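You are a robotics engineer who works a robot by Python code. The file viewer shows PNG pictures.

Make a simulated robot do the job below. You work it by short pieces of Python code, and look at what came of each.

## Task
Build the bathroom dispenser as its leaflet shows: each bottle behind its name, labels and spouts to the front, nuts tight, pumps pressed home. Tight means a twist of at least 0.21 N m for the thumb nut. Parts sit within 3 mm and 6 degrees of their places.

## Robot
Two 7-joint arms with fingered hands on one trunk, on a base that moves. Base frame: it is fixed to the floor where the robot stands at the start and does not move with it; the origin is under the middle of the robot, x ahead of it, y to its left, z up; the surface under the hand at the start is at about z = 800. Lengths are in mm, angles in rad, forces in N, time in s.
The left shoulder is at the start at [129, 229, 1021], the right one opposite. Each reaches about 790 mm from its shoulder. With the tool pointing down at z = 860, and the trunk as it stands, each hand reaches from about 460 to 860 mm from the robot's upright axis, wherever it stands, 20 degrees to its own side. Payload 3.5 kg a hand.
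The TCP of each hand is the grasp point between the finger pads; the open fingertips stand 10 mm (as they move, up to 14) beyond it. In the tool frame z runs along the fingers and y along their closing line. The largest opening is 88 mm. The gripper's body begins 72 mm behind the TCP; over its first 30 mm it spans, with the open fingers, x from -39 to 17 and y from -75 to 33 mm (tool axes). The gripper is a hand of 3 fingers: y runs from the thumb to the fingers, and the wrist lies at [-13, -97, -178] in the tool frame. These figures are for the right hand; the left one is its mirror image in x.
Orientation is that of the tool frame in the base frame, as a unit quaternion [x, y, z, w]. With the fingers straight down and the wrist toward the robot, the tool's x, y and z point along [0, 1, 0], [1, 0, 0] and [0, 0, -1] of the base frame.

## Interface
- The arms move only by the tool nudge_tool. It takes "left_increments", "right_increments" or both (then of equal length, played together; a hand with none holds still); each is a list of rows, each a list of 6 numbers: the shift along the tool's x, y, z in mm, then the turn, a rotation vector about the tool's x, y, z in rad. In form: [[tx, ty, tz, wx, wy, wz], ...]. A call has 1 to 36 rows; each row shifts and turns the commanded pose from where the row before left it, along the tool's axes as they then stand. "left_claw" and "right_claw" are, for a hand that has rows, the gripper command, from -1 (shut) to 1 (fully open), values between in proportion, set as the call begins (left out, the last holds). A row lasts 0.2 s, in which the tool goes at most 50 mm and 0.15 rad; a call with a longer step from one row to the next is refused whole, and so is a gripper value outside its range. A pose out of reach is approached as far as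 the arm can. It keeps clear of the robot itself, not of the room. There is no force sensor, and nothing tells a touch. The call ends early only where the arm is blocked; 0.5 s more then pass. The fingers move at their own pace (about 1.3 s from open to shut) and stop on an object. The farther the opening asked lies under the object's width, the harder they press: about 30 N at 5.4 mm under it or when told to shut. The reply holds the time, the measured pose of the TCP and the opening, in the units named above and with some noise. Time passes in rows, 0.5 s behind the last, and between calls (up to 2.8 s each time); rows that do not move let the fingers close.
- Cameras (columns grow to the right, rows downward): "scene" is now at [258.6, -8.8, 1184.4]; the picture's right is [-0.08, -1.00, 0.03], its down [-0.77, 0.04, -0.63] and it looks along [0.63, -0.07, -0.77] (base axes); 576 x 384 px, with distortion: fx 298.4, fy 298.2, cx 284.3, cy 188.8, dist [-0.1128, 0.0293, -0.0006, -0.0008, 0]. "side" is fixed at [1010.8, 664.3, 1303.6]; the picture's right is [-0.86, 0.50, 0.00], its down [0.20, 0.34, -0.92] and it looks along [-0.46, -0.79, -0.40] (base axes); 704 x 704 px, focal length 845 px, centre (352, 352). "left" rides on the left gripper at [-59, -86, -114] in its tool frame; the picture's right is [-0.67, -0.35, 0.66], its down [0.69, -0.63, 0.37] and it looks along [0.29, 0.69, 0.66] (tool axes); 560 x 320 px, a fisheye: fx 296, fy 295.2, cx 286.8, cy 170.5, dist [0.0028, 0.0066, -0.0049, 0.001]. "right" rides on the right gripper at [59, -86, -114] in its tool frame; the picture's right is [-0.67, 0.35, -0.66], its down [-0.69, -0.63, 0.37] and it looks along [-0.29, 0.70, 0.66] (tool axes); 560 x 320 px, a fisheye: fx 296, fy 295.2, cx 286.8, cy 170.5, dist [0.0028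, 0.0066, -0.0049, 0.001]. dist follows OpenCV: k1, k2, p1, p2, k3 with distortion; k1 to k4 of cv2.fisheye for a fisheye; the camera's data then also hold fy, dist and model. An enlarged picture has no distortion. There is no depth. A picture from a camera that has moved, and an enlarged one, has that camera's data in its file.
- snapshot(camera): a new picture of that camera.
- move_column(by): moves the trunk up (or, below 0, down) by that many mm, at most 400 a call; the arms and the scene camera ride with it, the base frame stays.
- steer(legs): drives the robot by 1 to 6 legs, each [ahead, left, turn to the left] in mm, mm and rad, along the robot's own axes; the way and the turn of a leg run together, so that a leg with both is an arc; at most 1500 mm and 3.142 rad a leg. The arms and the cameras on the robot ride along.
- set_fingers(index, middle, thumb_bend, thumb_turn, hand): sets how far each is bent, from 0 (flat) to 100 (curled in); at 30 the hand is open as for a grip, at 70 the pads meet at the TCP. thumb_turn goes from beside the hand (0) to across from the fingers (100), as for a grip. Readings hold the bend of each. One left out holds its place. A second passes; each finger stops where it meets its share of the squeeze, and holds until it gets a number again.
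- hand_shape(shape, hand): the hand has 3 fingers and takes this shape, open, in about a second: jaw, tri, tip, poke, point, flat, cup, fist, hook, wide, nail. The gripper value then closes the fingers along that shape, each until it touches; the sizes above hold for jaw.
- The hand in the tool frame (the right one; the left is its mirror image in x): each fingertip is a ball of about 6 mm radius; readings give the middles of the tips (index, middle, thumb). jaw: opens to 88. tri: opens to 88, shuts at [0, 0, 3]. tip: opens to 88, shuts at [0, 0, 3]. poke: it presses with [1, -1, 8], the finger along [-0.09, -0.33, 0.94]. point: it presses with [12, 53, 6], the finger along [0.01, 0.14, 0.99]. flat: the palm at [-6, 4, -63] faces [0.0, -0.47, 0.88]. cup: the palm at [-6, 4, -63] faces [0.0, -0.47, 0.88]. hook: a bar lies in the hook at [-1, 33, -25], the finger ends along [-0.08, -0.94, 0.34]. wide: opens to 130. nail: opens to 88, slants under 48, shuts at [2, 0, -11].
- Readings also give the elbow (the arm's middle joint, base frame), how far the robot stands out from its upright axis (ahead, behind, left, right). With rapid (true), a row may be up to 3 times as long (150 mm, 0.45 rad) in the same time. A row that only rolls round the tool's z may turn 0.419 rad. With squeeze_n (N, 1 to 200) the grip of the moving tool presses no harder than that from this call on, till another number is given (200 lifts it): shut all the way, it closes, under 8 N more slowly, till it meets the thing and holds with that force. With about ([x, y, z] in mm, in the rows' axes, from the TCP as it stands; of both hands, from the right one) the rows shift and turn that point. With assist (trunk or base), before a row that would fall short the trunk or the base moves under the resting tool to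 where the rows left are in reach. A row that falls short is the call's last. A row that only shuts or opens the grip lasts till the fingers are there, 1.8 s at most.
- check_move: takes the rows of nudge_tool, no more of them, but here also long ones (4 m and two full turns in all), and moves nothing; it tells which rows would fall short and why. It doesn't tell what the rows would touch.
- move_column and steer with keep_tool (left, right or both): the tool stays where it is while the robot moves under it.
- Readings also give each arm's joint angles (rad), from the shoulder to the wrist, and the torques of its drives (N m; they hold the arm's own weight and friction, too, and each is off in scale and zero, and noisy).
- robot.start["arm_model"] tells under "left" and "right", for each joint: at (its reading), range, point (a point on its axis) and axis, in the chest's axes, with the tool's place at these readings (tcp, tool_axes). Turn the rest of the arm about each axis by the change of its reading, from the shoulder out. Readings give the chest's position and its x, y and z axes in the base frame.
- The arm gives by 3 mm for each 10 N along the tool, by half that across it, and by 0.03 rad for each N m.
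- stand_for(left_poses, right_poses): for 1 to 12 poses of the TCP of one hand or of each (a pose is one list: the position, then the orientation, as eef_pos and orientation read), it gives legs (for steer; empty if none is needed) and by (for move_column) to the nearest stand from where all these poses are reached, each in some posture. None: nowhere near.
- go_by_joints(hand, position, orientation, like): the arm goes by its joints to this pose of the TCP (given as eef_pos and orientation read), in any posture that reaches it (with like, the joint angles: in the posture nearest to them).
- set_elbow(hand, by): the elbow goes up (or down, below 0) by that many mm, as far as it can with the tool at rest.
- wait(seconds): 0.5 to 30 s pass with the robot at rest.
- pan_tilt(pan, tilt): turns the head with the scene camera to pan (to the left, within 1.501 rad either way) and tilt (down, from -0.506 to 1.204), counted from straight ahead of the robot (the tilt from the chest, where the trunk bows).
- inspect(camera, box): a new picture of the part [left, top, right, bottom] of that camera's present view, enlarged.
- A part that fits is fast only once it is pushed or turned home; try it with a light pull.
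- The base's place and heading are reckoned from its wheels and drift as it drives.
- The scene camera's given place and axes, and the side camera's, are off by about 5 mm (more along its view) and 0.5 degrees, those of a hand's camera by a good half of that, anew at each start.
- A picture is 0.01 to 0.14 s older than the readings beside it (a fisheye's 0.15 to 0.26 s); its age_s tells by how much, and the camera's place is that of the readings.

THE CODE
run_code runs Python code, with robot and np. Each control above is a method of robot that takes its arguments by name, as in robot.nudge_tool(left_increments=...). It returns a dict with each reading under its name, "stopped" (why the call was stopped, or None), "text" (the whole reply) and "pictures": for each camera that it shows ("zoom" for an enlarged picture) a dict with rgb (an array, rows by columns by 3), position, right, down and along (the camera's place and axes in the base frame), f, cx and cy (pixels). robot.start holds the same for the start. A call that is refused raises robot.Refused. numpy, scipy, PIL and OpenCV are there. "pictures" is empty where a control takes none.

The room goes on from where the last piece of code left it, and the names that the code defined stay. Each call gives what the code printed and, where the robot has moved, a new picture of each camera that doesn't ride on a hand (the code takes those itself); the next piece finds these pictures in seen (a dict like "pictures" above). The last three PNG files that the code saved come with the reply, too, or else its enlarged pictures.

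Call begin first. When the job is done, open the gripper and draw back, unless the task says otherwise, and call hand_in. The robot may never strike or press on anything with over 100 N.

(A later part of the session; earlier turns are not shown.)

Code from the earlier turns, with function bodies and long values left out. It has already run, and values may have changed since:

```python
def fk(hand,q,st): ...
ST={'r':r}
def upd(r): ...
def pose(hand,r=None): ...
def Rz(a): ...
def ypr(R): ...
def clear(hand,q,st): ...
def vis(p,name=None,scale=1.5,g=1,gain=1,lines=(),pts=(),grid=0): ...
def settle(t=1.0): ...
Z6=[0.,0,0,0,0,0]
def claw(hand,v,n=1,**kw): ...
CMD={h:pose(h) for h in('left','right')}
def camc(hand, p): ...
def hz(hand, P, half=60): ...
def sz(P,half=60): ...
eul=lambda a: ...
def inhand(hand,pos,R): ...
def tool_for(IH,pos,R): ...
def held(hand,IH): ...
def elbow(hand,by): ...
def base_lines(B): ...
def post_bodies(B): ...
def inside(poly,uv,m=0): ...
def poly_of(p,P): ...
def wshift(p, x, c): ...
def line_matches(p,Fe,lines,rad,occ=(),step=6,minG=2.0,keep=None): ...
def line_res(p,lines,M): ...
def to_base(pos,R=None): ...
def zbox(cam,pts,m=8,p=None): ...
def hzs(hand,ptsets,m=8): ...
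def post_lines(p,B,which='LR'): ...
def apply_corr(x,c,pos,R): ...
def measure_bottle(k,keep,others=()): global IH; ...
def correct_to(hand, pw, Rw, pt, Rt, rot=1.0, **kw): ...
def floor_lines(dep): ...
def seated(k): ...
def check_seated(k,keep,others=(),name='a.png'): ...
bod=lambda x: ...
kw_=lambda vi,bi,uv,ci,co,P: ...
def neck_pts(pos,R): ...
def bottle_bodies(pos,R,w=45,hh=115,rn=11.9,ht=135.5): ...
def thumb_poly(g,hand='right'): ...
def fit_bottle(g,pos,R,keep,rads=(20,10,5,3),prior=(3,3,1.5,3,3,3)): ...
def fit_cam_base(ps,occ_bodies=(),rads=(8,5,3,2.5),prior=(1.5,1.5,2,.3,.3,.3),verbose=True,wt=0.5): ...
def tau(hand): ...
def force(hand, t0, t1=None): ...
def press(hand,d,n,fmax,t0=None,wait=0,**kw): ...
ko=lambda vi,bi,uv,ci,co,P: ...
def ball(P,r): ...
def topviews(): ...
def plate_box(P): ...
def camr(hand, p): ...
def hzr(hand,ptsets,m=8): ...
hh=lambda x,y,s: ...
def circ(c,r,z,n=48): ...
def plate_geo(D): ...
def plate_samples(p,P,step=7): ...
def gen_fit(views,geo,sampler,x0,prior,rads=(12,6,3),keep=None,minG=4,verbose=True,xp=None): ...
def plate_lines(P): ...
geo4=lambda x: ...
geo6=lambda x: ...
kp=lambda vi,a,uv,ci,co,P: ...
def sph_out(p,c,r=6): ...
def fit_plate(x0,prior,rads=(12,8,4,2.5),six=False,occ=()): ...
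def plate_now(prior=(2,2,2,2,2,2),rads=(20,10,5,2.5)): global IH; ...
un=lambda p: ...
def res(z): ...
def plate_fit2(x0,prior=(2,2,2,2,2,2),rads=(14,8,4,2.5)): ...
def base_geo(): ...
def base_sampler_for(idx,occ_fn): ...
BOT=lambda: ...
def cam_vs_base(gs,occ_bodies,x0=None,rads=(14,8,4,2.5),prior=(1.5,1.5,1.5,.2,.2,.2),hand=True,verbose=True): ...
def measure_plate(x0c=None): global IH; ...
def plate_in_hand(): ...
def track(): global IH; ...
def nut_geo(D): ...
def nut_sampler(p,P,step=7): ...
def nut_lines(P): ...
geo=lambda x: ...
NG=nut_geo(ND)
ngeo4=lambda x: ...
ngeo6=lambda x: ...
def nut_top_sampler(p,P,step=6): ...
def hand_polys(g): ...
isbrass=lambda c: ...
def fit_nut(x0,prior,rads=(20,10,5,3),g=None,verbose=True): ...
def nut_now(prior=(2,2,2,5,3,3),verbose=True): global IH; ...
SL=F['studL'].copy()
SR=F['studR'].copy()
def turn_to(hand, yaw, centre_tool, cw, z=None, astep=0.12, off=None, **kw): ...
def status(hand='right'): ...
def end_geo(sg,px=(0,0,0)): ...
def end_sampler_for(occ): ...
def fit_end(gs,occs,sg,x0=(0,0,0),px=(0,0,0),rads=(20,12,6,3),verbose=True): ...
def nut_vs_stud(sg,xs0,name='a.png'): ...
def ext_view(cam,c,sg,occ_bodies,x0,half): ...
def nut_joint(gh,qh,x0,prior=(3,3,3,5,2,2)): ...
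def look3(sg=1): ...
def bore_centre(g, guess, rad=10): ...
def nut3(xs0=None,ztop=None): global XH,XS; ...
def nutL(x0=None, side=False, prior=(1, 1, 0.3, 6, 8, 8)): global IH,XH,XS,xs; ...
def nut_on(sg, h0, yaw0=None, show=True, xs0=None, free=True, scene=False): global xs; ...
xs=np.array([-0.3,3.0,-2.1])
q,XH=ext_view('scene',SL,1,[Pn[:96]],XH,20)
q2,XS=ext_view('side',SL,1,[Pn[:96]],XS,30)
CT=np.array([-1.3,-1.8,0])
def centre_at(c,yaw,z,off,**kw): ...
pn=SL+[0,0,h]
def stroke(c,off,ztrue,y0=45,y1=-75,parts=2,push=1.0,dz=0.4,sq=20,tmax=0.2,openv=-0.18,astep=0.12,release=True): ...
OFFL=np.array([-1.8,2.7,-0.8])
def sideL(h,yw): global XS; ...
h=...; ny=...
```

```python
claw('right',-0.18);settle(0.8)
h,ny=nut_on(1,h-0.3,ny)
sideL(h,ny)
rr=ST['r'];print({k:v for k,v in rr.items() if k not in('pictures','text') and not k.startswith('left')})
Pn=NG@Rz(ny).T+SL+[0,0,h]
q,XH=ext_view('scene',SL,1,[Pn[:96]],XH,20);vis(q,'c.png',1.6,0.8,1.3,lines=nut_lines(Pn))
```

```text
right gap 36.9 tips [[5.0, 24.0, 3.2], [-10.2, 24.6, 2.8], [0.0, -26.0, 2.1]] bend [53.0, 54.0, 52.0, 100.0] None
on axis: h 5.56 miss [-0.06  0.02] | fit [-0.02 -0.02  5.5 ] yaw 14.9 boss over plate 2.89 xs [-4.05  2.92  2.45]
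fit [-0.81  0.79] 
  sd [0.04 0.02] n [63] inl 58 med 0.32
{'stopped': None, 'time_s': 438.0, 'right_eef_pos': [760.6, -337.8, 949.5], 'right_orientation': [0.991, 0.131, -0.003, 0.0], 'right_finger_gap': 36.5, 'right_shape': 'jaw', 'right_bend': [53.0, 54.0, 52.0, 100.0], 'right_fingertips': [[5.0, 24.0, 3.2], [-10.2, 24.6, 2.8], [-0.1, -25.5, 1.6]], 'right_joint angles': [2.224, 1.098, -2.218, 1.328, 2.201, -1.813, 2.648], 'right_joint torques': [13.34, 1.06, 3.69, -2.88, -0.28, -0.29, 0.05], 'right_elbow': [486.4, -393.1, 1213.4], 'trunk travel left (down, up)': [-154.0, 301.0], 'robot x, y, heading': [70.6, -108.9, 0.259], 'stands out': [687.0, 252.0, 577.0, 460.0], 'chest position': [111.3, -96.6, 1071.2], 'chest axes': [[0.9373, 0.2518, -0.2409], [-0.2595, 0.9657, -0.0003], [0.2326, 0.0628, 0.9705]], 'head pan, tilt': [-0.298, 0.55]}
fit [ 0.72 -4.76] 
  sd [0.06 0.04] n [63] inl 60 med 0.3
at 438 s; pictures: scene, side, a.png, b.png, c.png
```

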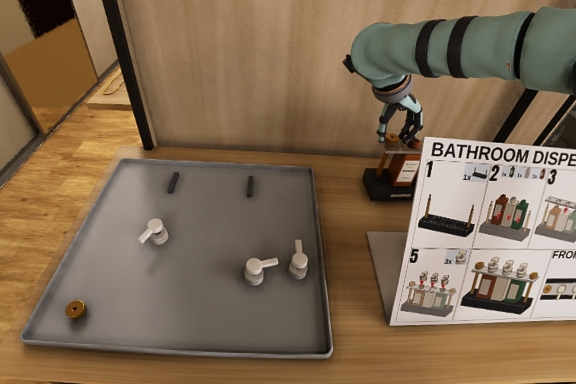

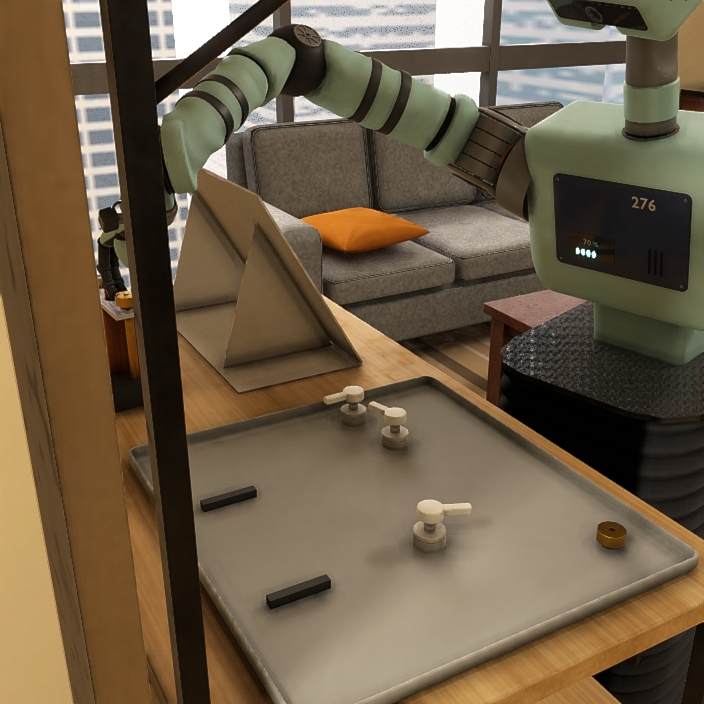

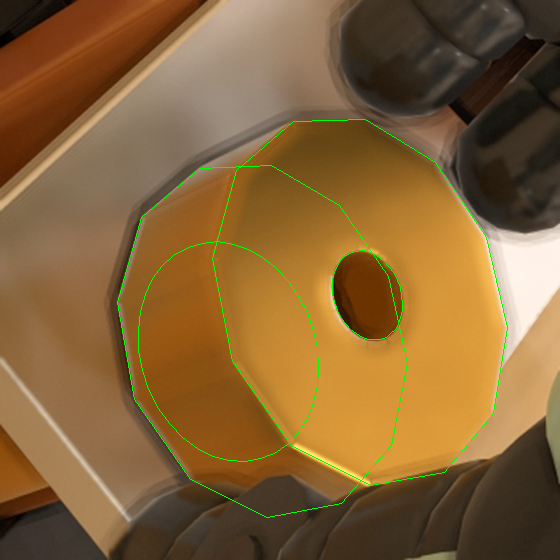

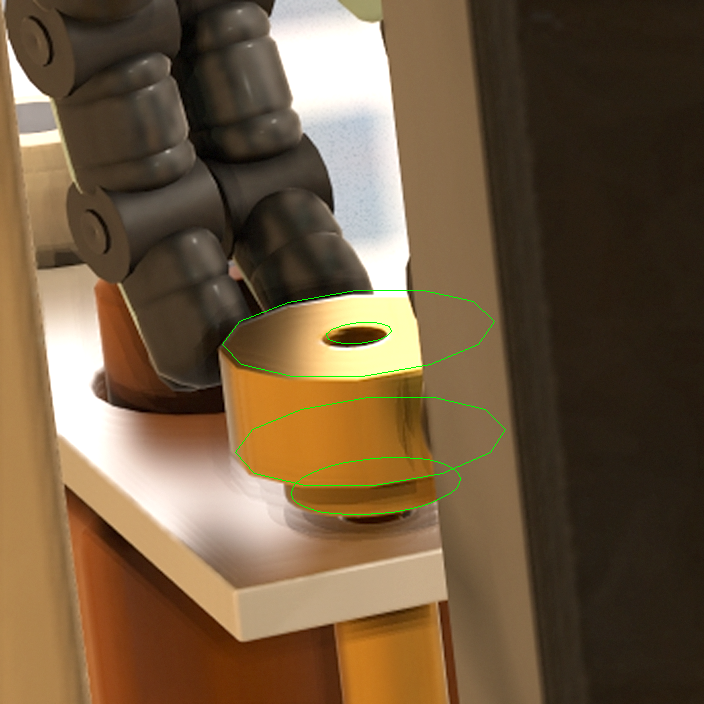

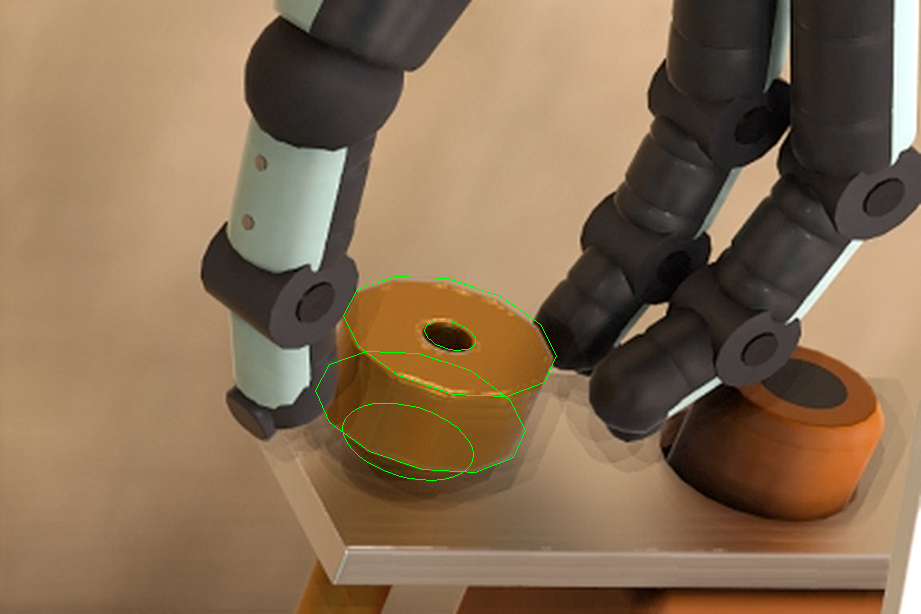

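```python
def turn2(c,yaw,oa,ob,z1,astep=0.12,**kw):
    # turn about the true axis c; the offset goes from oa to ob; z1 = true TCP height at the end
    y0=ypr(CMD['right'][1])[0]
    f=lambda a:-np.r_[(oa+(ob-oa)*(a-y0)/(yaw-y0))[:2],0]
    return turn_to('right',yaw,CT,c,z=z1-ob[2],astep=astep,off=f,**kw)
NS={}
def stroke2(sg,ylo=32,span=120,parts=2,push=0.8,sq=20,tmax=0.2,openv=-0.18,astep=0.12,depth=3.0):
    global xs
    c=SL if sg>0 else SR; s=NS[sg]
    y0=ylo+((s['ny']+15-ylo)%30); zt=c[2]+s['h']-depth
    turn2(c,y0,s['o1'],s['o0'],zt,astep=0.14);settle(0.5)
    h_,ny_=nut_on(sg,s['h'],s['ny'],show=False,xs0=s['o0']);s['o0']=xs.copy()
    centre_at(c,y0,zt,s['o0'],quiet=True,wait=0)
    tq0=tau('right')[6]
    upd(robot.nudge_tool(right_increments=[Z6],right_claw=-1,squeeze_n=sq));settle(0.5)
    print(' grip gap',ST['r']['right_finger_gap'],ST['r']['right_fingertips'],'tau7 open %.2f shut %.2f'%(tq0,tau('right')[6]))
    out=[];hit=False;oa=s['o0']
    for i in range(1,parts+1):
        yw=y0-span*i/parts; ob=s['o0']+(s['o1']-s['o0'])*min(1,i/parts*2)
        r=turn2(c,yw,oa,ob,zt-push-span/360*i/parts,astep=astep);oa=ob
        t=tau('right');out.append('%d:%.2f g%.1f'%(yw,t[6],ST['r']['right_finger_gap']))
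        if abs(t[6]-0.03)>tmax or r['stopped']: hit=True;break
    print('  ',out,'elbz',ST['r']['right_elbow'][2],'clr',clear('right',ST['r']['right_joint angles'],ST['r']))
    if not hit:
        upd(robot.nudge_tool(right_increments=[Z6],right_claw=openv));settle(0.5)
        s['h'],s['ny']=nut_on(sg,s['h']-span/360,s['ny']-span%30+3,xs0=s['o1']);s['o1']=xs.copy();s['ny']%=30
    return hit
NS[1]=dict(h=h,ny=ny,o1=xs.copy(),o0=np.array([-2.5,2.5,0.5]))
for k in range(3):
    if stroke2(1): break
print(NS)
```

```text
on axis: h 4.99 miss [-0.18  0.39] | fit [1.04 1.   3.46] yaw 15.2 boss over plate 2.31 xs [-4.26  4.24  0.84]
right cmd [ 762.99 -338.95  947.11] [59.86  0.    0.  ] err [-4.29  2.15  1.79] [ 0.15  0.55 -0.24] gap 36.5 q [ 1.77  1.5  -1.61  1.27  2.65 -1.16 -0.5 ] elb [ 447. -509. 1149.] clr (85, 66, 220)
 grip gap 20.0 [[5.0, 15.2, 3.0], [-8.8, 14.6, 3.1], [0.6, -18.8, 2.1]] tau7 open 0.08 shut -0.01
   ['0:-0.01 g18.3', '-60:-0.06 g18.5'] elbz 1218.8 clr (110, 178, 178)
on axis: h 9.60 miss [-0.02  0.  ] | fit [ 1.13 10.63 21.52] yaw 22.1 boss over plate 6.92 xs [-5.01 12.89 19.67]
on axis: h 4.48 miss [-0.02  0.43] | fit [1.61 0.6  2.56] yaw 21.4 boss over plate 1.80 xs [-2.96  3.7   0.56]
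right cmd [ 762.57 -338.49  951.42] [37.1  0.   0. ] err [-2.87  3.09  2.88] [-0.15  0.46 -0.18] gap 36.1 q [ 1.9   1.57 -1.75  1.48  2.25 -0.92  0.06] elb [ 428. -519. 1165.] clr (91, 56, 214)
 grip gap 18.0 [[5.5, 14.0, 3.8], [-9.2, 15.4, 3.4], [-1.0, -16.6, 2.3]] tau7 open 0.03 shut -0.04
   ['-22:-0.48 g17.6'] elbz 1200.1 clr (87, 111, 206)
{1: {'h': np.float64(9.595691979776461), 'ny': np.float64(22.099282862724188), 'o1': array([-5.01, 12.89, 19.67]), 'o0': array([-2.96,  3.7 ,  0.56])}}
at 459 s; pictures: scene, side, a.png
```

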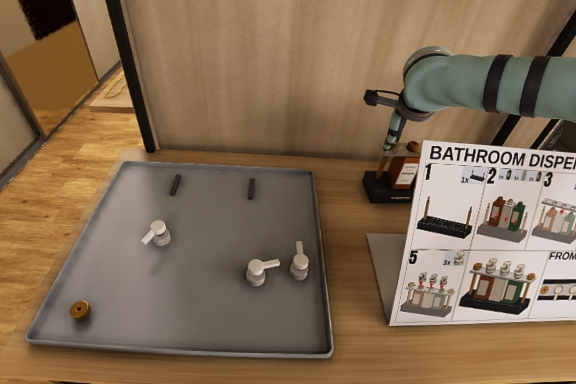

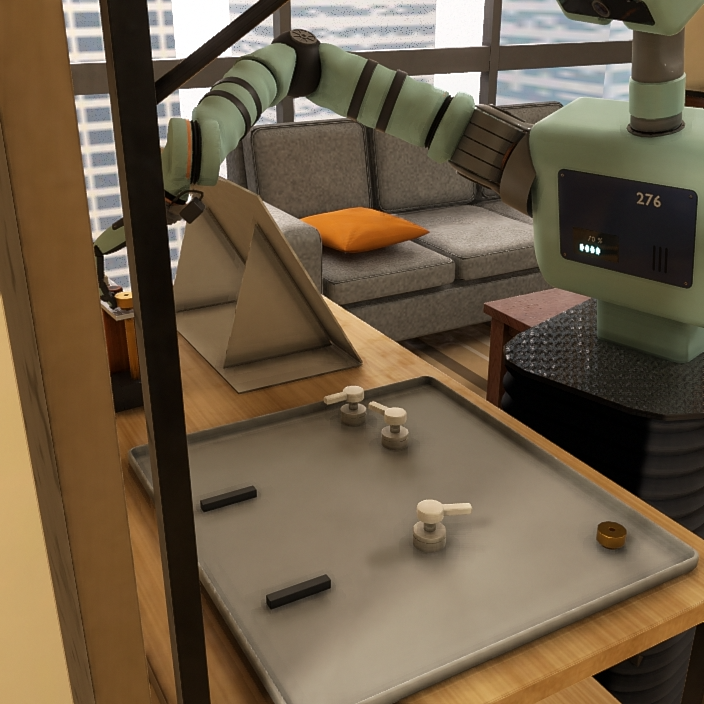

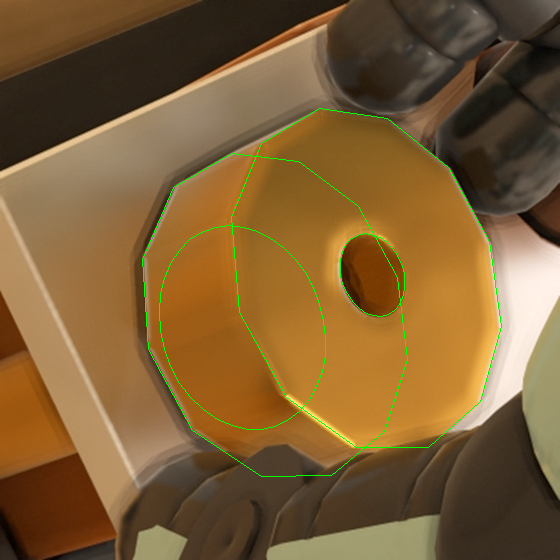

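```python
status();print(ST['r']['right_joint torques'],ST['r']['chest position'],ST['r']['robot x, y, heading'])
yw=ypr(CMD['right'][1])[0]
centre_at(SL,yw,949.0,np.array([-4,3.3,1.5]),step=10,wait=0.5)
print(ST['r']['right_joint torques'],ST['r']['chest position'],ST['r']['robot x, y, heading'])
claw('right',-0.18);settle(1.0);status()
print(ST['r']['right_joint torques'],ST['r']['chest position'],ST['r']['robot x, y, heading'])
sideL(4.5,22)
g,g2=hzs('right',[ball(SL,25),ball(SL-[0,20,22],60)],4)
vis(g2,'a.png',1.4,0.8,1.2)
Pn=NG@Rz(ny).T+SL+[0,0,4.5]
q,XH=ext_view('scene',SL,1,[Pn[:96]],XH,20);vis(q,'c.png',1.6,0.8,1.3,lines=nut_lines(Pn))
```

```text
cmd [ 766.13 -349.31  931.35] -22.9 err [-2.93 10.61 12.25] [ 0.29 -0.22  0.06] q [ 2.14  1.43 -2.05  1.64  1.64 -1.23  1.76] elbz 1200.1 clr (87, 111, 206) tau [-0.24 -2.88 -0.48]
[0.65, 4.92, -4.5, -3.06, -0.24, -2.88, -0.48] [107.6, -93.6, 1074.0] [70.5, -108.9, 0.259]
right cmd [ 765.12 -339.72  947.5 ] [-22.9   0.    0. ] err [-1.72  2.12  0.5 ] [-0.09  0.35 -0.1 ] gap 16.0 q [ 2.16  1.42 -2.05  1.66  1.66 -1.28  1.78] elb [ 442. -483. 1204.] clr (92, 113, 202)
[14.22, 2.22, 6.98, -4.01, -1.06, -0.77, 0.02] [112.6, -97.3, 1074.5] [70.6, -109.0, 0.259]
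right gap 36.4 tips [[4.8, 24.6, 3.2], [-8.9, 23.7, 3.0], [1.1, -24.7, 1.9]] bend [53.0, 53.0, 53.0, 100.0] None
cmd [ 765.12 -339.72  947.5 ] -22.9 err [-2.72  3.32  3.2 ] [-0.19  0.29 -0.1 ] q [ 2.16  1.42 -2.04  1.65  1.67 -1.28  1.77] elbz 1203.6 clr (94, 113, 201) tau [-0.23 -0.02  0.03]
[10.98, 0.09, 5.13, -1.96, -0.23, -0.02, 0.03] [110.6, -98.6, 1073.6] [70.6, -108.9, 0.259]
fit [-0.9   0.81] 
  sd [0.03 0.02] n [84] inl 78 med 0.48
fit [ 0.5  -4.86] 
  sd [0.06 0.04] n [73] inl 66 med 0.59
at 463 s; pictures: scene, side, b.png, a.png, c.png
```

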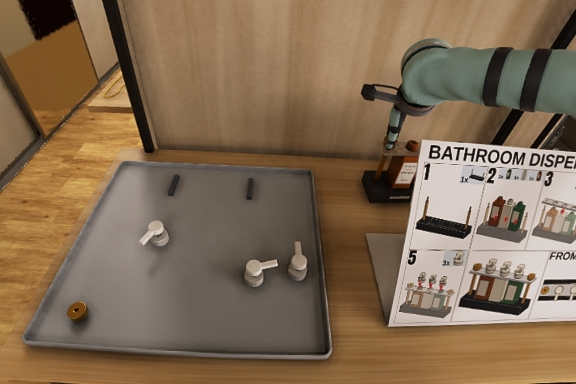

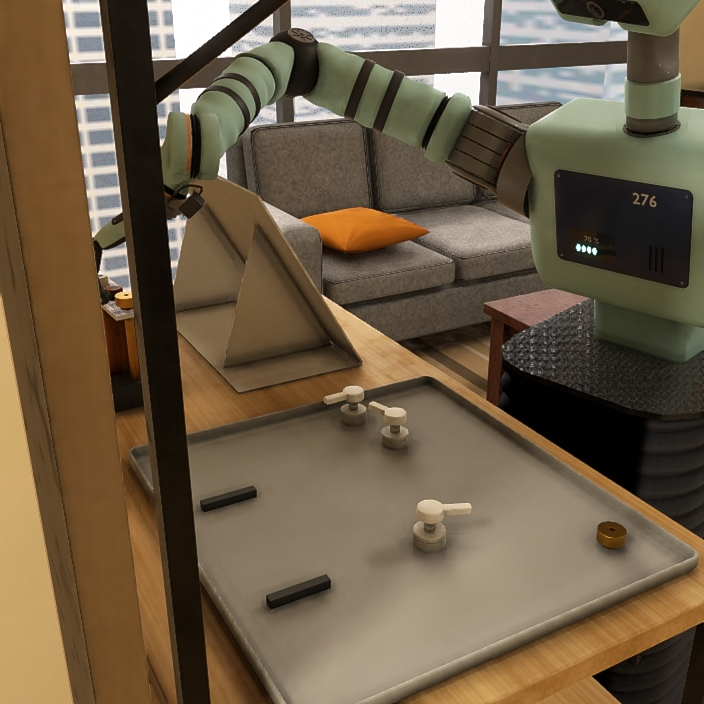

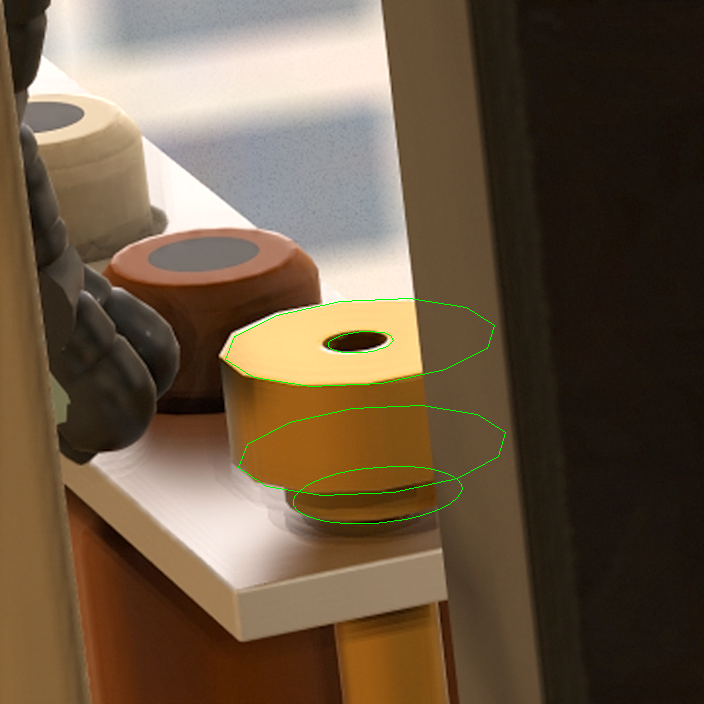

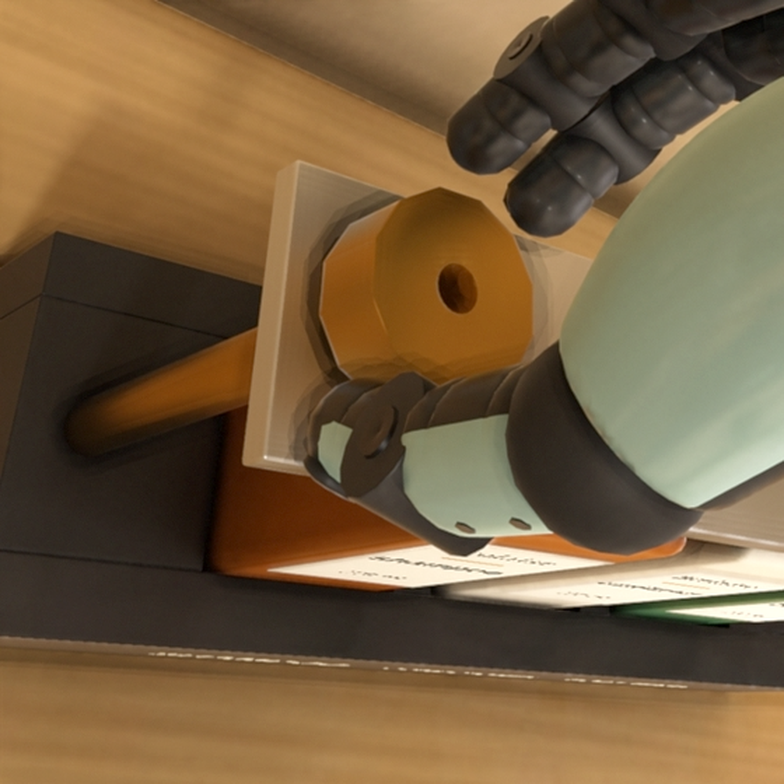

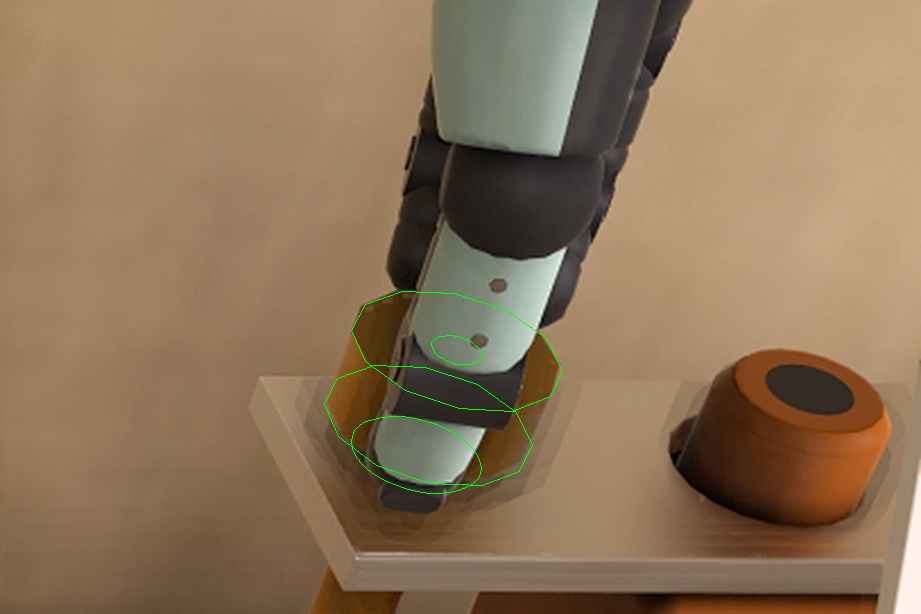

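```python
class Bad(Exception): pass
def meas(sg,show=False):
    # guarded measurement of hand offset and nut height
    global xs
    s=NS[sg]
    e=pose('right')[0]-CMD['right'][0]
    pred=e+s['bias']
    h_,ny_=nut_on(sg,s['h'],s['ny'],show=show,xs0=pred)
    d=xs-pred
    if np.abs(d).max()>3.0 or abs(h_-s['h'])>1.2:
        print('  fit rejected',d,h_); xs=pred.copy(); s['rej']=s.get('rej',0)+1
        if s['rej']>1: raise Bad('two bad fits')
        return pred,None,None
    s['rej']=0; s['bias']=s['bias']+0.3*d
    return xs.copy(),h_,ny_
def stroke2(sg,ylo=27,span=120,parts=2,push=0.6,sq=20,tmax=0.2,openv=-0.18,astep=0.12,depth=3.0):
    c=SL if sg>0 else SR; s=NS[sg]
    y0=ylo+((s['ny']+15-ylo)%30); zt=c[2]+s['h']-depth
    if abs(ypr(CMD['right'][1])[0]-y0)>0.5: turn2(c,y0,s['o1'],s['o0'],zt,astep=0.14);settle(0.5)
    s['o0'],h_,ny_=meas(sg)
    centre_at(c,y0,zt,s['o0'],quiet=True,wait=0)
    tq0=tau('right')[6]
    upd(robot.nudge_tool(right_increments=[Z6],right_claw=-1,squeeze_n=sq));settle(0.5)
    print(' grip gap',ST['r']['right_finger_gap'],ST['r']['right_fingertips'],'tau7 open %.2f shut %.2f'%(tq0,tau('right')[6]))
    out=[];hit=False;oa=s['o0'];o1=s['o0']+np.clip(s['o1']-s['o0'],-1.5,1.5)
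    for i in range(1,parts+1):
        yw=y0-span*i/parts; ob=s['o0']+(o1-s['o0'])*min(1,i/parts*2)
        r=turn2(c,yw,oa,ob,zt-push-span/360*i/parts,astep=astep);oa=ob
        t=tau('right');out.append('%d:%.2f g%.1f'%(yw,t[6],ST['r']['right_finger_gap']))
        if abs(t[6]-0.03)>tmax or r['stopped']: hit=True;break
    s['oa']=oa;s['y0']=y0
    print('  ',out,'elbz',ST['r']['right_elbow'][2],'clr',clear('right',ST['r']['right_joint angles'],ST['r']))
    if not hit:
        upd(robot.nudge_tool(right_increments=[Z6],right_claw=openv));settle(0.5)
        s['h']-=span/360;s['ny']=(s['ny']-span+3)%30
        s['o1'],h_,ny_=meas(sg,True)
        if h_ is not None: s['h']=0.5*(s['h']+h_);s['ny']=ny_%30
    return hit
NS[1]=dict(h=4.6,ny=25,o1=np.array([-4,3.3,2.0]),o0=np.array([-3.5,3.7,0.8]),bias=np.array([-1.0,0.5,-1.0]))
o,h_,ny_=meas(1,True);print(o,h_,ny_)
for y in (5,15): nut_on(1,4.6,y,show=False,xs0=o)
```

```text
on axis: h 5.00 miss [0.13 0.08] | fit [ 0.45 -0.34  4.38] yaw 19.2 boss over plate 2.32 xs [-3.83  2.03  2.73]
[-3.83  2.03  2.73] 5.001526819553192 19.216594923722205
on axis: h 4.98 miss [0.13 0.08] | fit [ 0.75 -0.84  3.72] yaw 15.1 boss over plate 2.30 xs [-3.81  2.    2.66]
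on axis: h 4.98 miss [0.13 0.08] | fit [ 0.51 -0.43  4.23] yaw 19.1 boss over plate 2.30 xs [-3.81  1.99  2.66]
at 463 s; pictures: a.png
```

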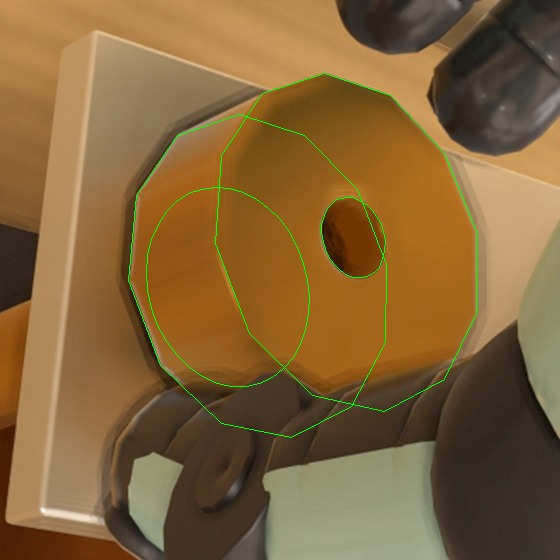

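```python
NS[1].update(h=4.9,ny=19.2,o1=o.copy(),o0=np.array([-3.5,3.2,1.5]))
for k in range(3):
    if stroke2(1): break
print(NS)
```

```text
on axis: h 4.94 miss [0.   0.16] | fit [0.39 0.25 4.45] yaw 19.3 boss over plate 2.27 xs [-5.05  3.72  3.07]
right cmd [ 764.77 -338.55  944.22] [34.2  0.   0. ] err [-3.37  1.05  2.28] [-0.05  0.15 -0.41] gap 36.7 q [ 1.88  1.57 -1.75  1.5   2.17 -0.87  0.14] elb [ 426. -522. 1167.] clr (85, 57, 219)
 grip gap 17.2 [[5.2, 14.9, 3.5], [-9.8, 12.2, 2.2], [-0.4, -17.9, 2.8]] tau7 open 0.01 shut 0.04
   ['-25:0.19 g16.2', '-85:0.19 g16.0'] elbz 1215.5 clr (121, 215, 172)
on axis: h 4.70 miss [ 0.15 -0.08] | fit [ 0.16 -0.08  4.71] yaw 20.8 boss over plate 2.02 xs [-6.3   2.42  2.  ]
on axis: h 4.28 miss [-0.01  0.29] | fit [0.84 0.38 3.31] yaw 20.7 boss over plate 1.60 xs [-4.33  2.57  1.82]
right cmd [ 763.98 -337.38  945.21] [35.78  0.    0.  ] err [-5.78  1.58  2.59] [ 0.16  0.56 -0.44] gap 35.4 q [ 1.86  1.57 -1.72  1.49  2.21 -0.9   0.1 ] elb [ 427. -524. 1168.] clr (86, 55, 219)
 grip gap 16.7 [[7.1, 13.6, 3.3], [-9.6, 14.2, 2.8], [1.3, -17.4, 2.1]] tau7 open 0.03 shut -0.03
   ['-24:0.01 g16.5', '-84:-0.04 g16.7'] elbz 1210.3 clr (122, 217, 172)
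on axis: h 5.66 miss [ 0.92 -0.5 ] | fit [2.77 2.88 9.73] yaw 25.2 boss over plate 2.98 xs [-2.96  6.39  8.18]
  fit rejected [1.07 2.56 6.52] 5.659105480718495
on axis: h 4.28 miss [-0.01  0.18] | fit [0.23 0.24 3.98] yaw 25.6 boss over plate 1.61 xs [-5.24  3.24  0.98]
right cmd [ 764.78 -338.02  945.71] [38.78  0.    0.  ] err [-3.98  4.02  0.29] [-0.05  0.15 -0.11] gap 35.7 q [ 1.86  1.56 -1.72  1.47  2.27 -0.9   0.  ] elb [ 429. -517. 1170.] clr (86, 56, 219)
 grip gap 17.4 [[3.5, 12.0, 2.6], [-8.2, 12.9, 3.9], [-0.9, -18.8, 3.0]] tau7 open 0.06 shut 0.02
   ['-21:-0.15 g16.2', '-81:-0.17 g15.9'] elbz 1213.2 clr (122, 212, 170)
on axis: h 4.25 miss [ 0.03 -0.01] | fit [0.17 0.23 4.53] yaw 21.5 boss over plate 1.57 xs [-5.9   4.6   2.93]
{1: {'h': np.float64(4.108710335344622), 'ny': np.float64(21.481395066563714), 'o1': array([-5.9 ,  4.6 ,  2.93]), 'o0': array([-5.24,  3.24,  0.98]), 'bias': array([-1.1 ,  0.48, -0.2 ]), 'rej': 0, 'oa': array([-4.03,  3.84,  1.66]), 'y0': np.float64(38.775215956397886)}}
at 501 s; pictures: scene, side, a.png
```

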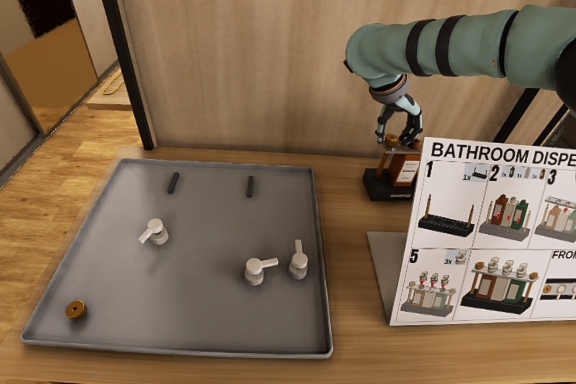

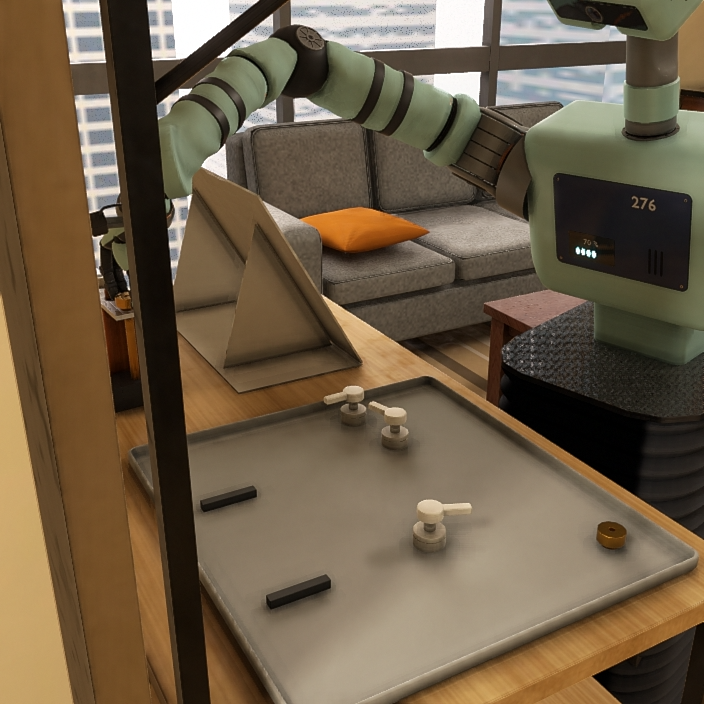

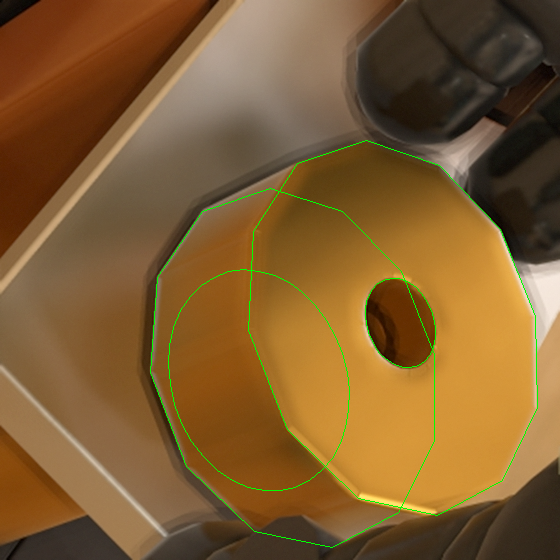

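```python
for k in range(3):
    if stroke2(1,parts=4,tmax=0.25,push=0.3): break
print(NS)
sideL(NS[1]['h'],NS[1]['ny'])
```

```text
on axis: h 3.20 miss [-0.01  0.36] | fit [1.14 0.46 1.92] yaw 21.4 boss over plate 0.52 xs [-4.92  3.71  0.34]
right cmd [ 764.55 -338.52  946.15] [36.48  0.    0.  ] err [-4.55  4.22  1.85] [ 0.    0.26 -0.58] gap 37.7 q [ 1.89  1.57 -1.76  1.5   2.22 -0.89  0.08] elb [ 427. -515. 1170.] clr (88, 55, 216)
 grip gap 18.3 [[5.0, 15.6, 3.6], [-9.7, 15.0, 4.0], [0.5, -17.0, 2.1]] tau7 open 0.05 shut 0.09
   ['6:0.03 g17.6', '-23:0.10 g17.5', '-53:0.05 g17.6', '-83:0.03 g17.4'] elbz 1208.0 clr (121, 215, 173)
on axis: h 4.24 miss [ 0. -0.] | fit [0.29 0.54 4.9 ] yaw 22.8 boss over plate 1.57 xs [-6.07  5.29  3.87]
on axis: h 3.25 miss [-0.02  0.27] | fit [0.86 0.4  2.24] yaw 22.0 boss over plate 0.57 xs [-4.26  3.56  0.79]
right cmd [ 763.84 -338.35  945.6 ] [37.84  0.    0.  ] err [-5.14  2.85  2.  ] [-0.11  0.31 -0.31] gap 35.6 q [ 1.89  1.57 -1.75  1.49  2.25 -0.9   0.03] elb [ 428. -520. 1165.] clr (85, 54, 220)
 grip gap 16.5 [[3.6, 14.5, 2.5], [-8.7, 14.1, 3.7], [0.8, -17.1, 2.1]] tau7 open 0.04 shut -0.01
   ['7:-0.05 g16.4', '-22:-0.11 g16.2', '-52:-0.05 g16.2', '-82:-0.04 g16.2'] elbz 1208.6 clr (120, 213, 173)
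on axis: h 0.82 miss [ 1.45 -0.73] | fit [ 0.11 -3.48 -2.49] yaw 28.0 boss over plate -1.86 xs [-5.35  2.13 -2.93]
  fit rejected [-1.46 -2.61 -3.92] 0.821065858256361
on axis: h 2.84 miss [-0.03  0.29] | fit [1.02 0.46 1.64] yaw 30.7 boss over plate 0.17 xs [-4.79  4.67  1.51]
right cmd [ 764.26 -339.43  944.56] [40.84  0.    0.  ] err [-4.56  4.43  3.54] [ 0.09  0.46 -0.28] gap 35.1 q [ 1.87  1.57 -1.71  1.46  2.32 -0.94 -0.05] elb [ 429. -522. 1160.] clr (85, 57, 220)
 grip gap 17.2 [[5.5, 13.7, 1.9], [-9.7, 16.3, 3.1], [0.4, -17.3, 1.9]] tau7 open 0.04 shut 0.02
   ['10:-0.11 g16.8', '-19:-0.11 g16.8', '-49:-0.19 g17.1', '-79:-0.14 g17.1'] elbz 1214.2 clr (118, 209, 173)
on axis: h 3.27 miss [-0.07  0.03] | fit [0.03 0.17 3.42] yaw 27.1 boss over plate 0.59 xs [-6.62  5.48  2.77]
{1: {'h': np.float64(3.305491857749285), 'ny': np.float64(27.13874688458469), 'o1': array([-6.62,  5.48,  2.77]), 'o0': array([-4.79,  4.67,  1.51]), 'bias': array([-1.45,  0.62, -0.7 ]), 'rej': 0, 'oa': array([-3.89,  4.75,  0.99]), 'y0': np.float64(40.84145871913904)}}
fit [-0.85  0.81] 
  sd [0.04 0.02] n [68] inl 58 med 0.38
at 541 s; pictures: scene, side, a.png, b.png
```

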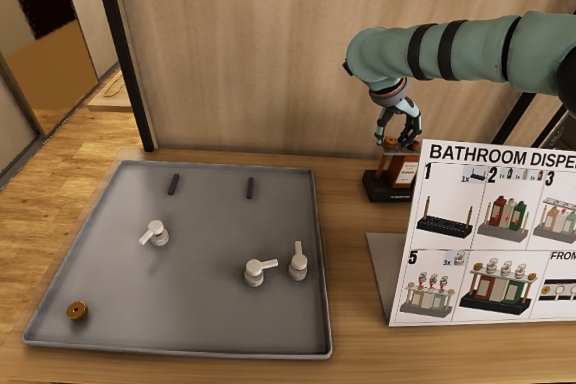

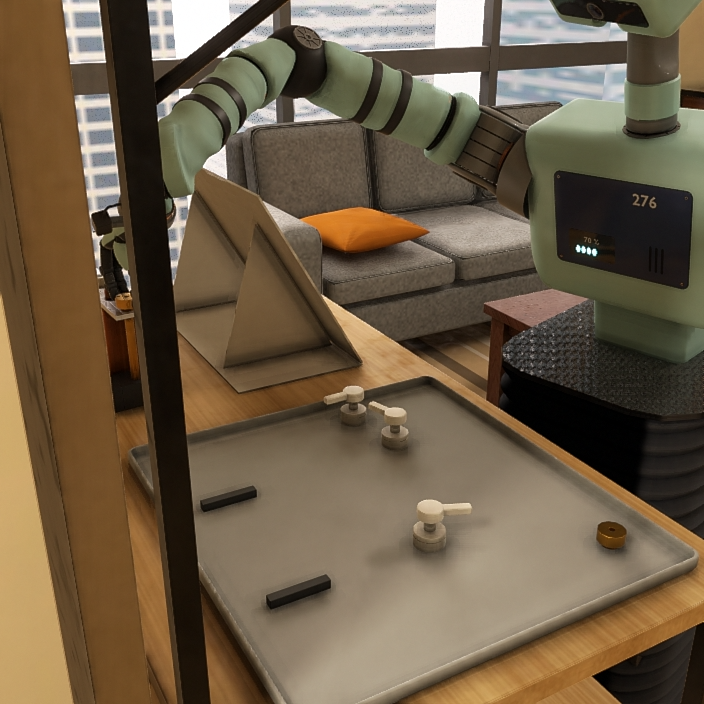

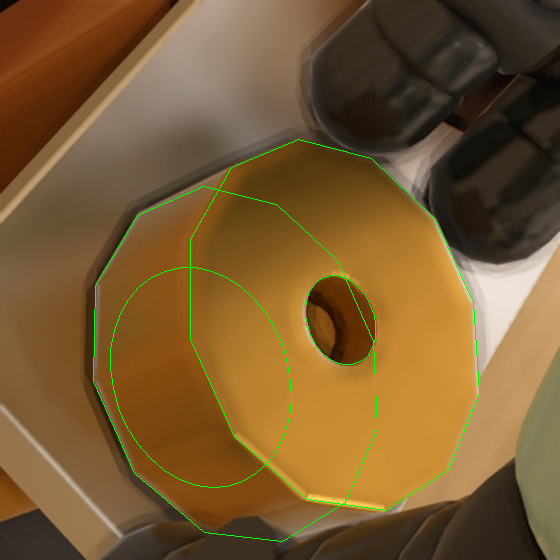

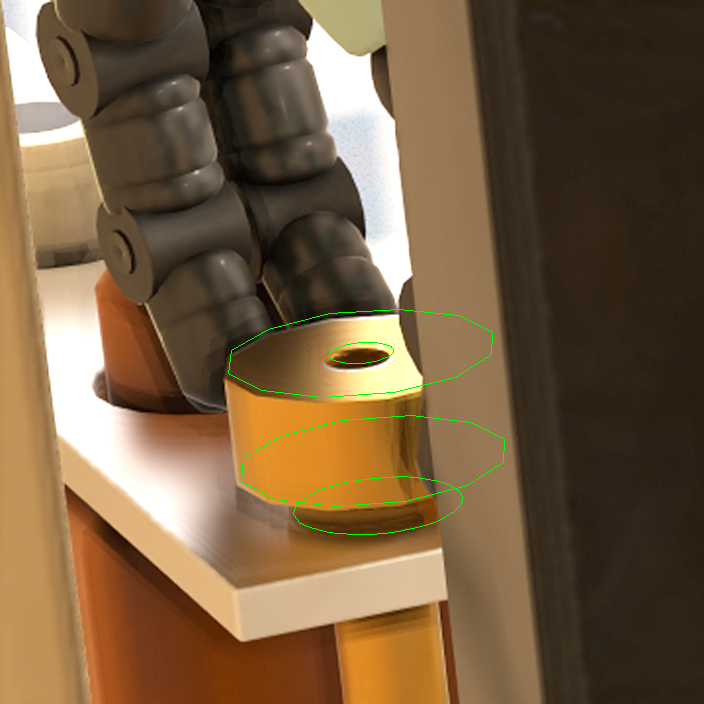

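```python
def wrench(t0,hand='right'):
    rr=ST['r'];p,R,pts,axs=fk(hand,rr[hand+'_joint angles'],rr)
    J=np.array([np.r_[np.cross(a,(p-q)/1000),a] for q,a in zip(pts,axs)])
    w=1/np.array([1.0,1.0,0.7,0.6,0.15,0.15,0.035]);d=tau(hand)-t0
    A=np.r_[J*w[:,None],np.diag([1/6,1/6,1/6,1/.15,1/.15,1/2.])];b=np.r_[d*w,np.zeros(6)]
    return np.linalg.lstsq(A,b,rcond=None)[0],J[6]
def nut_yaw(sg,off,y0,show=False):
    c=SL if sg>0 else SR
    x,g=fit_nut(np.r_[c+[0,0,NS[sg]['h']]-off,y0],(1.5,1.5,1.0,12),rads=(20,12,6,3),verbose=False)
    if show: vis(g,'a.png',1.0,0.8,1.2,lines=nut_lines(ngeo4(x)))
    return x[3]
def tighten(sg,ylo=27,span=120,dy=15,sq=20,tmax=0.27,lagmax=14,depth=3.0,openv=-0.18):
    c=SL if sg>0 else SR; s=NS[sg]
    y0=ylo+((s['ny']+15-ylo)%30); zt=c[2]+s['h']-depth
    if abs(ypr(CMD['right'][1])[0]-y0)>0.5: turn2(c,y0,s['o1'],s['o0'],zt,astep=0.14);settle(0.5)
    s['o0'],h_,ny_=meas(sg)
    if ny_ is not None: s['ny']=ny_
    centre_at(c,y0,zt,s['o0'],quiet=True,wait=0)
    upd(robot.nudge_tool(right_increments=[Z6],right_claw=-1,squeeze_n=sq));settle(0.5)
    oa=s['o0'];o1=s['o0']+np.clip(s['o1']-s['o0'],-1.5,1.5);hit=False
    n0=nut_yaw(sg,oa,s['ny']);n=n0;print(' y0 %.1f nut %.1f tau'%(y0,n0),tau('right')[4:],'gap',ST['r']['right_finger_gap'])
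    parts=int(span/dy)
    for i in range(1,parts+1):
        yw=y0-dy*i; ob=s['o0']+(o1-s['o0'])*min(1,i/parts*2)
        r=turn2(c,yw,oa,ob,zt-0.3-dy*i/360);oa=ob
        t=tau('right');n=nut_yaw(sg,oa,n-dy*0.7,show=True);lag=n-n0+dy*i
        print('  yaw %.0f tau'%yw,t[4:],'lag %.1f'%lag,'gap',ST['r']['right_finger_gap'])
        if t[6]>tmax or lag>lagmax or r['stopped']: hit=True;break
    s['oa']=oa;s['y0']=y0;s['n']=n;s['zt']=zt-0.3-dy*i/360
    if not hit:
        upd(robot.nudge_tool(right_increments=[Z6],right_claw=openv));settle(0.5)
        s['h']-=span/360;s['ny']=n%30
        s['o1'],h_,ny_=meas(sg,True)
        if h_ is not None: s['h']=0.5*(s['h']+h_);s['ny']=ny_%30
    return hit
print(wrench(tau('right'))[1])
hit=tighten(1);print(hit)
```

```text
[ 0.03 -0.    0.01  0.11 -0.59 -0.8 ]
on axis: h 2.57 miss [-0.03  0.18] | fit [0.97 0.4  1.44] yaw 26.4 boss over plate -0.10 xs [-5.97  4.41  1.29]
right cmd [ 765.39 -339.16  944.41] [42.14  0.    0.  ] err [-5.39  4.56  2.19] [ 0.09  0.21 -0.19] gap 37.8 q [ 1.83  1.55 -1.69  1.44  2.33 -0.93 -0.1 ] elb [ 431. -518. 1158.] clr (86, 57, 219)
 y0 42.1 nut 27.5 tau [0.41 0.27 0.08] gap 19.8
  yaw 27 tau [-0.07  0.05  0.04] lag 3.4 gap 18.7
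  yaw 12 tau [-0.43  0.    0.  ] lag -2.3 gap 18.1
  yaw -3 tau [-0.41 -0.11 -0.01] lag -0.0 gap 17.9
  yaw -18 tau [-0.61 -0.24  0.07] lag 0.6 gap 17.9
  yaw -33 tau [-0.21 -0.6  -0.01] lag 1.5 gap 17.5
  yaw -48 tau [-0.78 -0.63  0.09] lag 2.7 gap 17.5
  yaw -63 tau [-0.57 -0.61  0.11] lag 8.8 gap 17.5
  yaw -78 tau [-1.39 -0.76  0.29] lag 8.4 gap 17.5
True
at 556 s; pictures: scene, side, a.png
```

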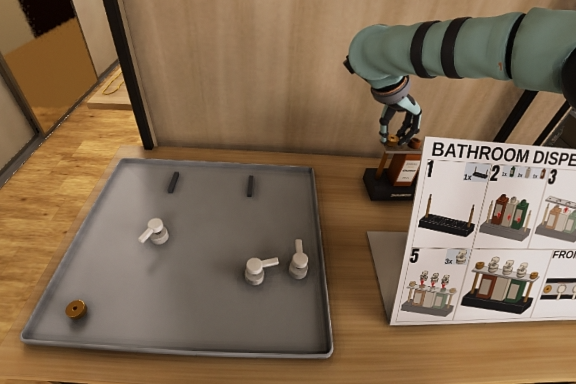

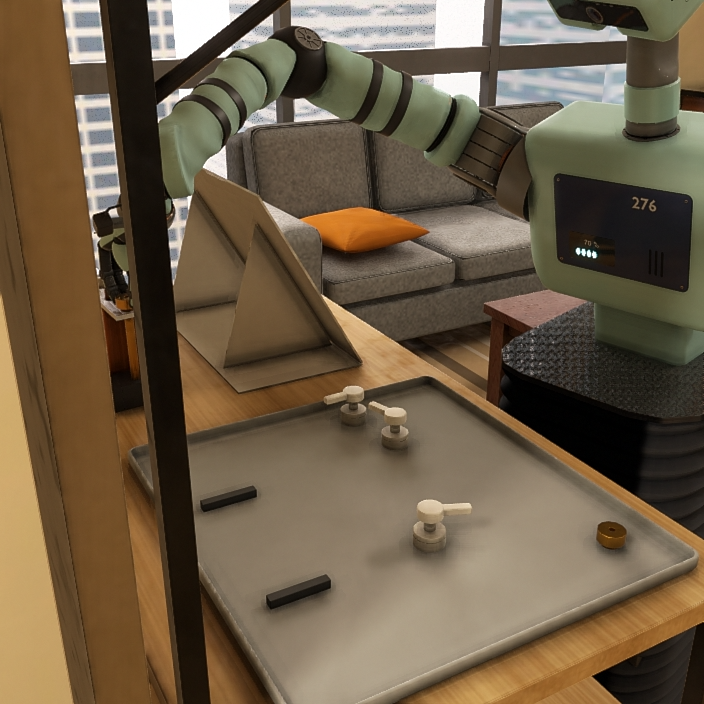

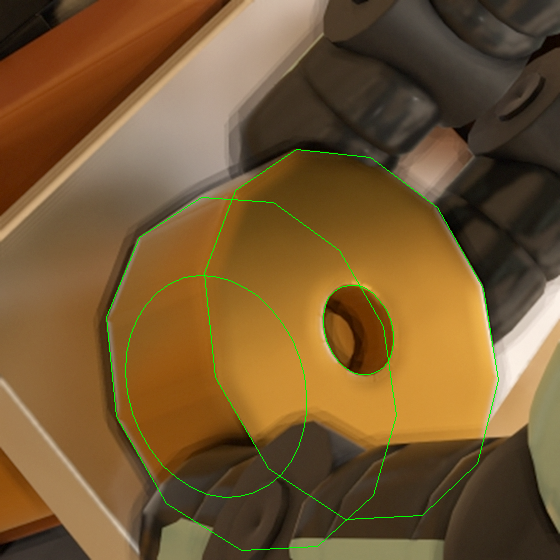

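```python
s=NS[1]
claw('right',-0.18);settle(0.5)
s['h']=2.9;s['ny']=s['n']%30
s['o1'],h_,ny_=meas(1,True);s['ny']=ny_%30
def final_twist(sg,ylo=-30,dy=6,nmax=8,sq=20,tmax=0.4,lagmax=18,depth=3.0):
    c=SL if sg>0 else SR; s=NS[sg]
    y0=ylo+((s['ny']+15+4-ylo)%30); zt=c[2]+s['h']-depth
    if abs(ypr(CMD['right'][1])[0]-y0)>0.5: turn2(c,y0+8,s['o1'],s['o1'],zt,astep=0.14);turn2(c,y0,s['o1'],s['o1'],zt);settle(0.5)
    o,h_,ny_=meas(sg);s['o1']=o
    if ny_ is not None: s['ny']=ny_
    centre_at(c,y0,zt,o,quiet=True,wait=0.5)
    tf=np.mean([(settle(0.5),tau('right'))[1] for _ in range(2)],0)
    upd(robot.nudge_tool(right_increments=[Z6],right_claw=-1,squeeze_n=sq));settle(0.5)
    n0=nut_yaw(sg,o,s['ny']);n=n0;print(' y0 %.1f nut open %.1f shut %.1f tau'%(y0,s['ny'],n0),tf[4:],tau('right')[4:],'gap',ST['r']['right_finger_gap'],'W',wrench(tf)[0].round(2))
    for i in range(1,nmax+1):
        yw=y0-dy*i
        r=turn_to('right',yw,CT,c-o)
        t=tau('right');n=nut_yaw(sg,o,n-dy*0.5,show=True);lag=n-n0+dy*i;W=wrench(tf)[0]
        print('  yaw %.0f tau'%yw,t[4:],'nut turned %.1f lag %.1f'%(n0-n,lag),'gap',ST['r']['right_finger_gap'],'W',W.round(2))
        if -W[5]>tmax or lag>lagmax or r['stopped']: break
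    s['ny']=n%30
final_twist(1)
```

```text
right gap 37.6 tips [[5.3, 24.7, 3.2], [-9.5, 23.9, 2.9], [-0.3, -26.0, 2.6]] bend [54.0, 54.0, 50.0, 100.0] None
on axis: h 3.15 miss [-0.11  0.05] | fit [-0.6  -1.32  1.49] yaw 3.3 boss over plate 0.48 xs [-6.65  4.24  4.29]
on axis: h 3.10 miss [-0.08 -0.09] | fit [-0.76  0.54  4.08] yaw 2.3 boss over plate 0.43 xs [-7.09  3.23  3.96]
right cmd [ 768.   -339.11  941.33] [-7.66  0.    0.  ] err [-5.7   4.11  2.77] [0.18 0.31 0.04] gap 37.4 q [ 2.12  1.5  -2.    1.67  1.64 -1.09  1.42] elb [ 433. -500. 1192.] clr (85, 87, 213)
 y0 -7.7 nut open 2.3 shut 2.3 tau [-0.16  0.06  0.06] [-0.34 -0.15  0.04] gap 19.7 W [ 0.19 -1.04  0.66 -0.02  0.   -0.02]
  yaw -14 tau [-0.24 -0.45  0.  ] nut turned 1.1 lag 4.9 gap 19.6 W [-1.26 -2.19  0.18 -0.02  0.01 -0.05]
  yaw -20 tau [ 0.13 -0.6   0.04] nut turned 6.7 lag 5.3 gap 17.8 W [-3.81 -2.19 -0.44 -0.04 -0.   -0.17]
  yaw -26 tau [ 0.38 -0.66  0.01] nut turned 12.8 lag 5.2 gap 17.7 W [-5.11 -2.45 -0.49 -0.02  0.03 -0.18]
  yaw -32 tau [ 0.36 -0.75  0.02] nut turned 17.5 lag 6.5 gap 18.1 W [-5.66 -2.66  0.1  -0.04  0.01 -0.22]
  yaw -38 tau [ 0.42 -0.55  0.05] nut turned 23.2 lag 6.8 gap 18.2 W [-5.13 -1.93  0.38 -0.01  0.03 -0.22]
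  yaw -44 tau [ 0.46 -0.53  0.07] nut turned 30.5 lag 5.5 gap 18.2 W [-5.18 -1.91  0.47 -0.    0.03 -0.25]
  yaw -50 tau [ 0.99 -0.37  0.03] nut turned 33.5 lag 8.5 gap 18.2 W [-7.92 -0.35  0.76  0.02  0.03 -0.27]
  yaw -56 tau [ 0.57 -0.4   0.08] nut turned 30.0 lag 18.0 gap 18.2 W [-6.03 -0.41  2.86  0.03  0.05 -0.26]
at 570 s; pictures: scene, side, a.png
```

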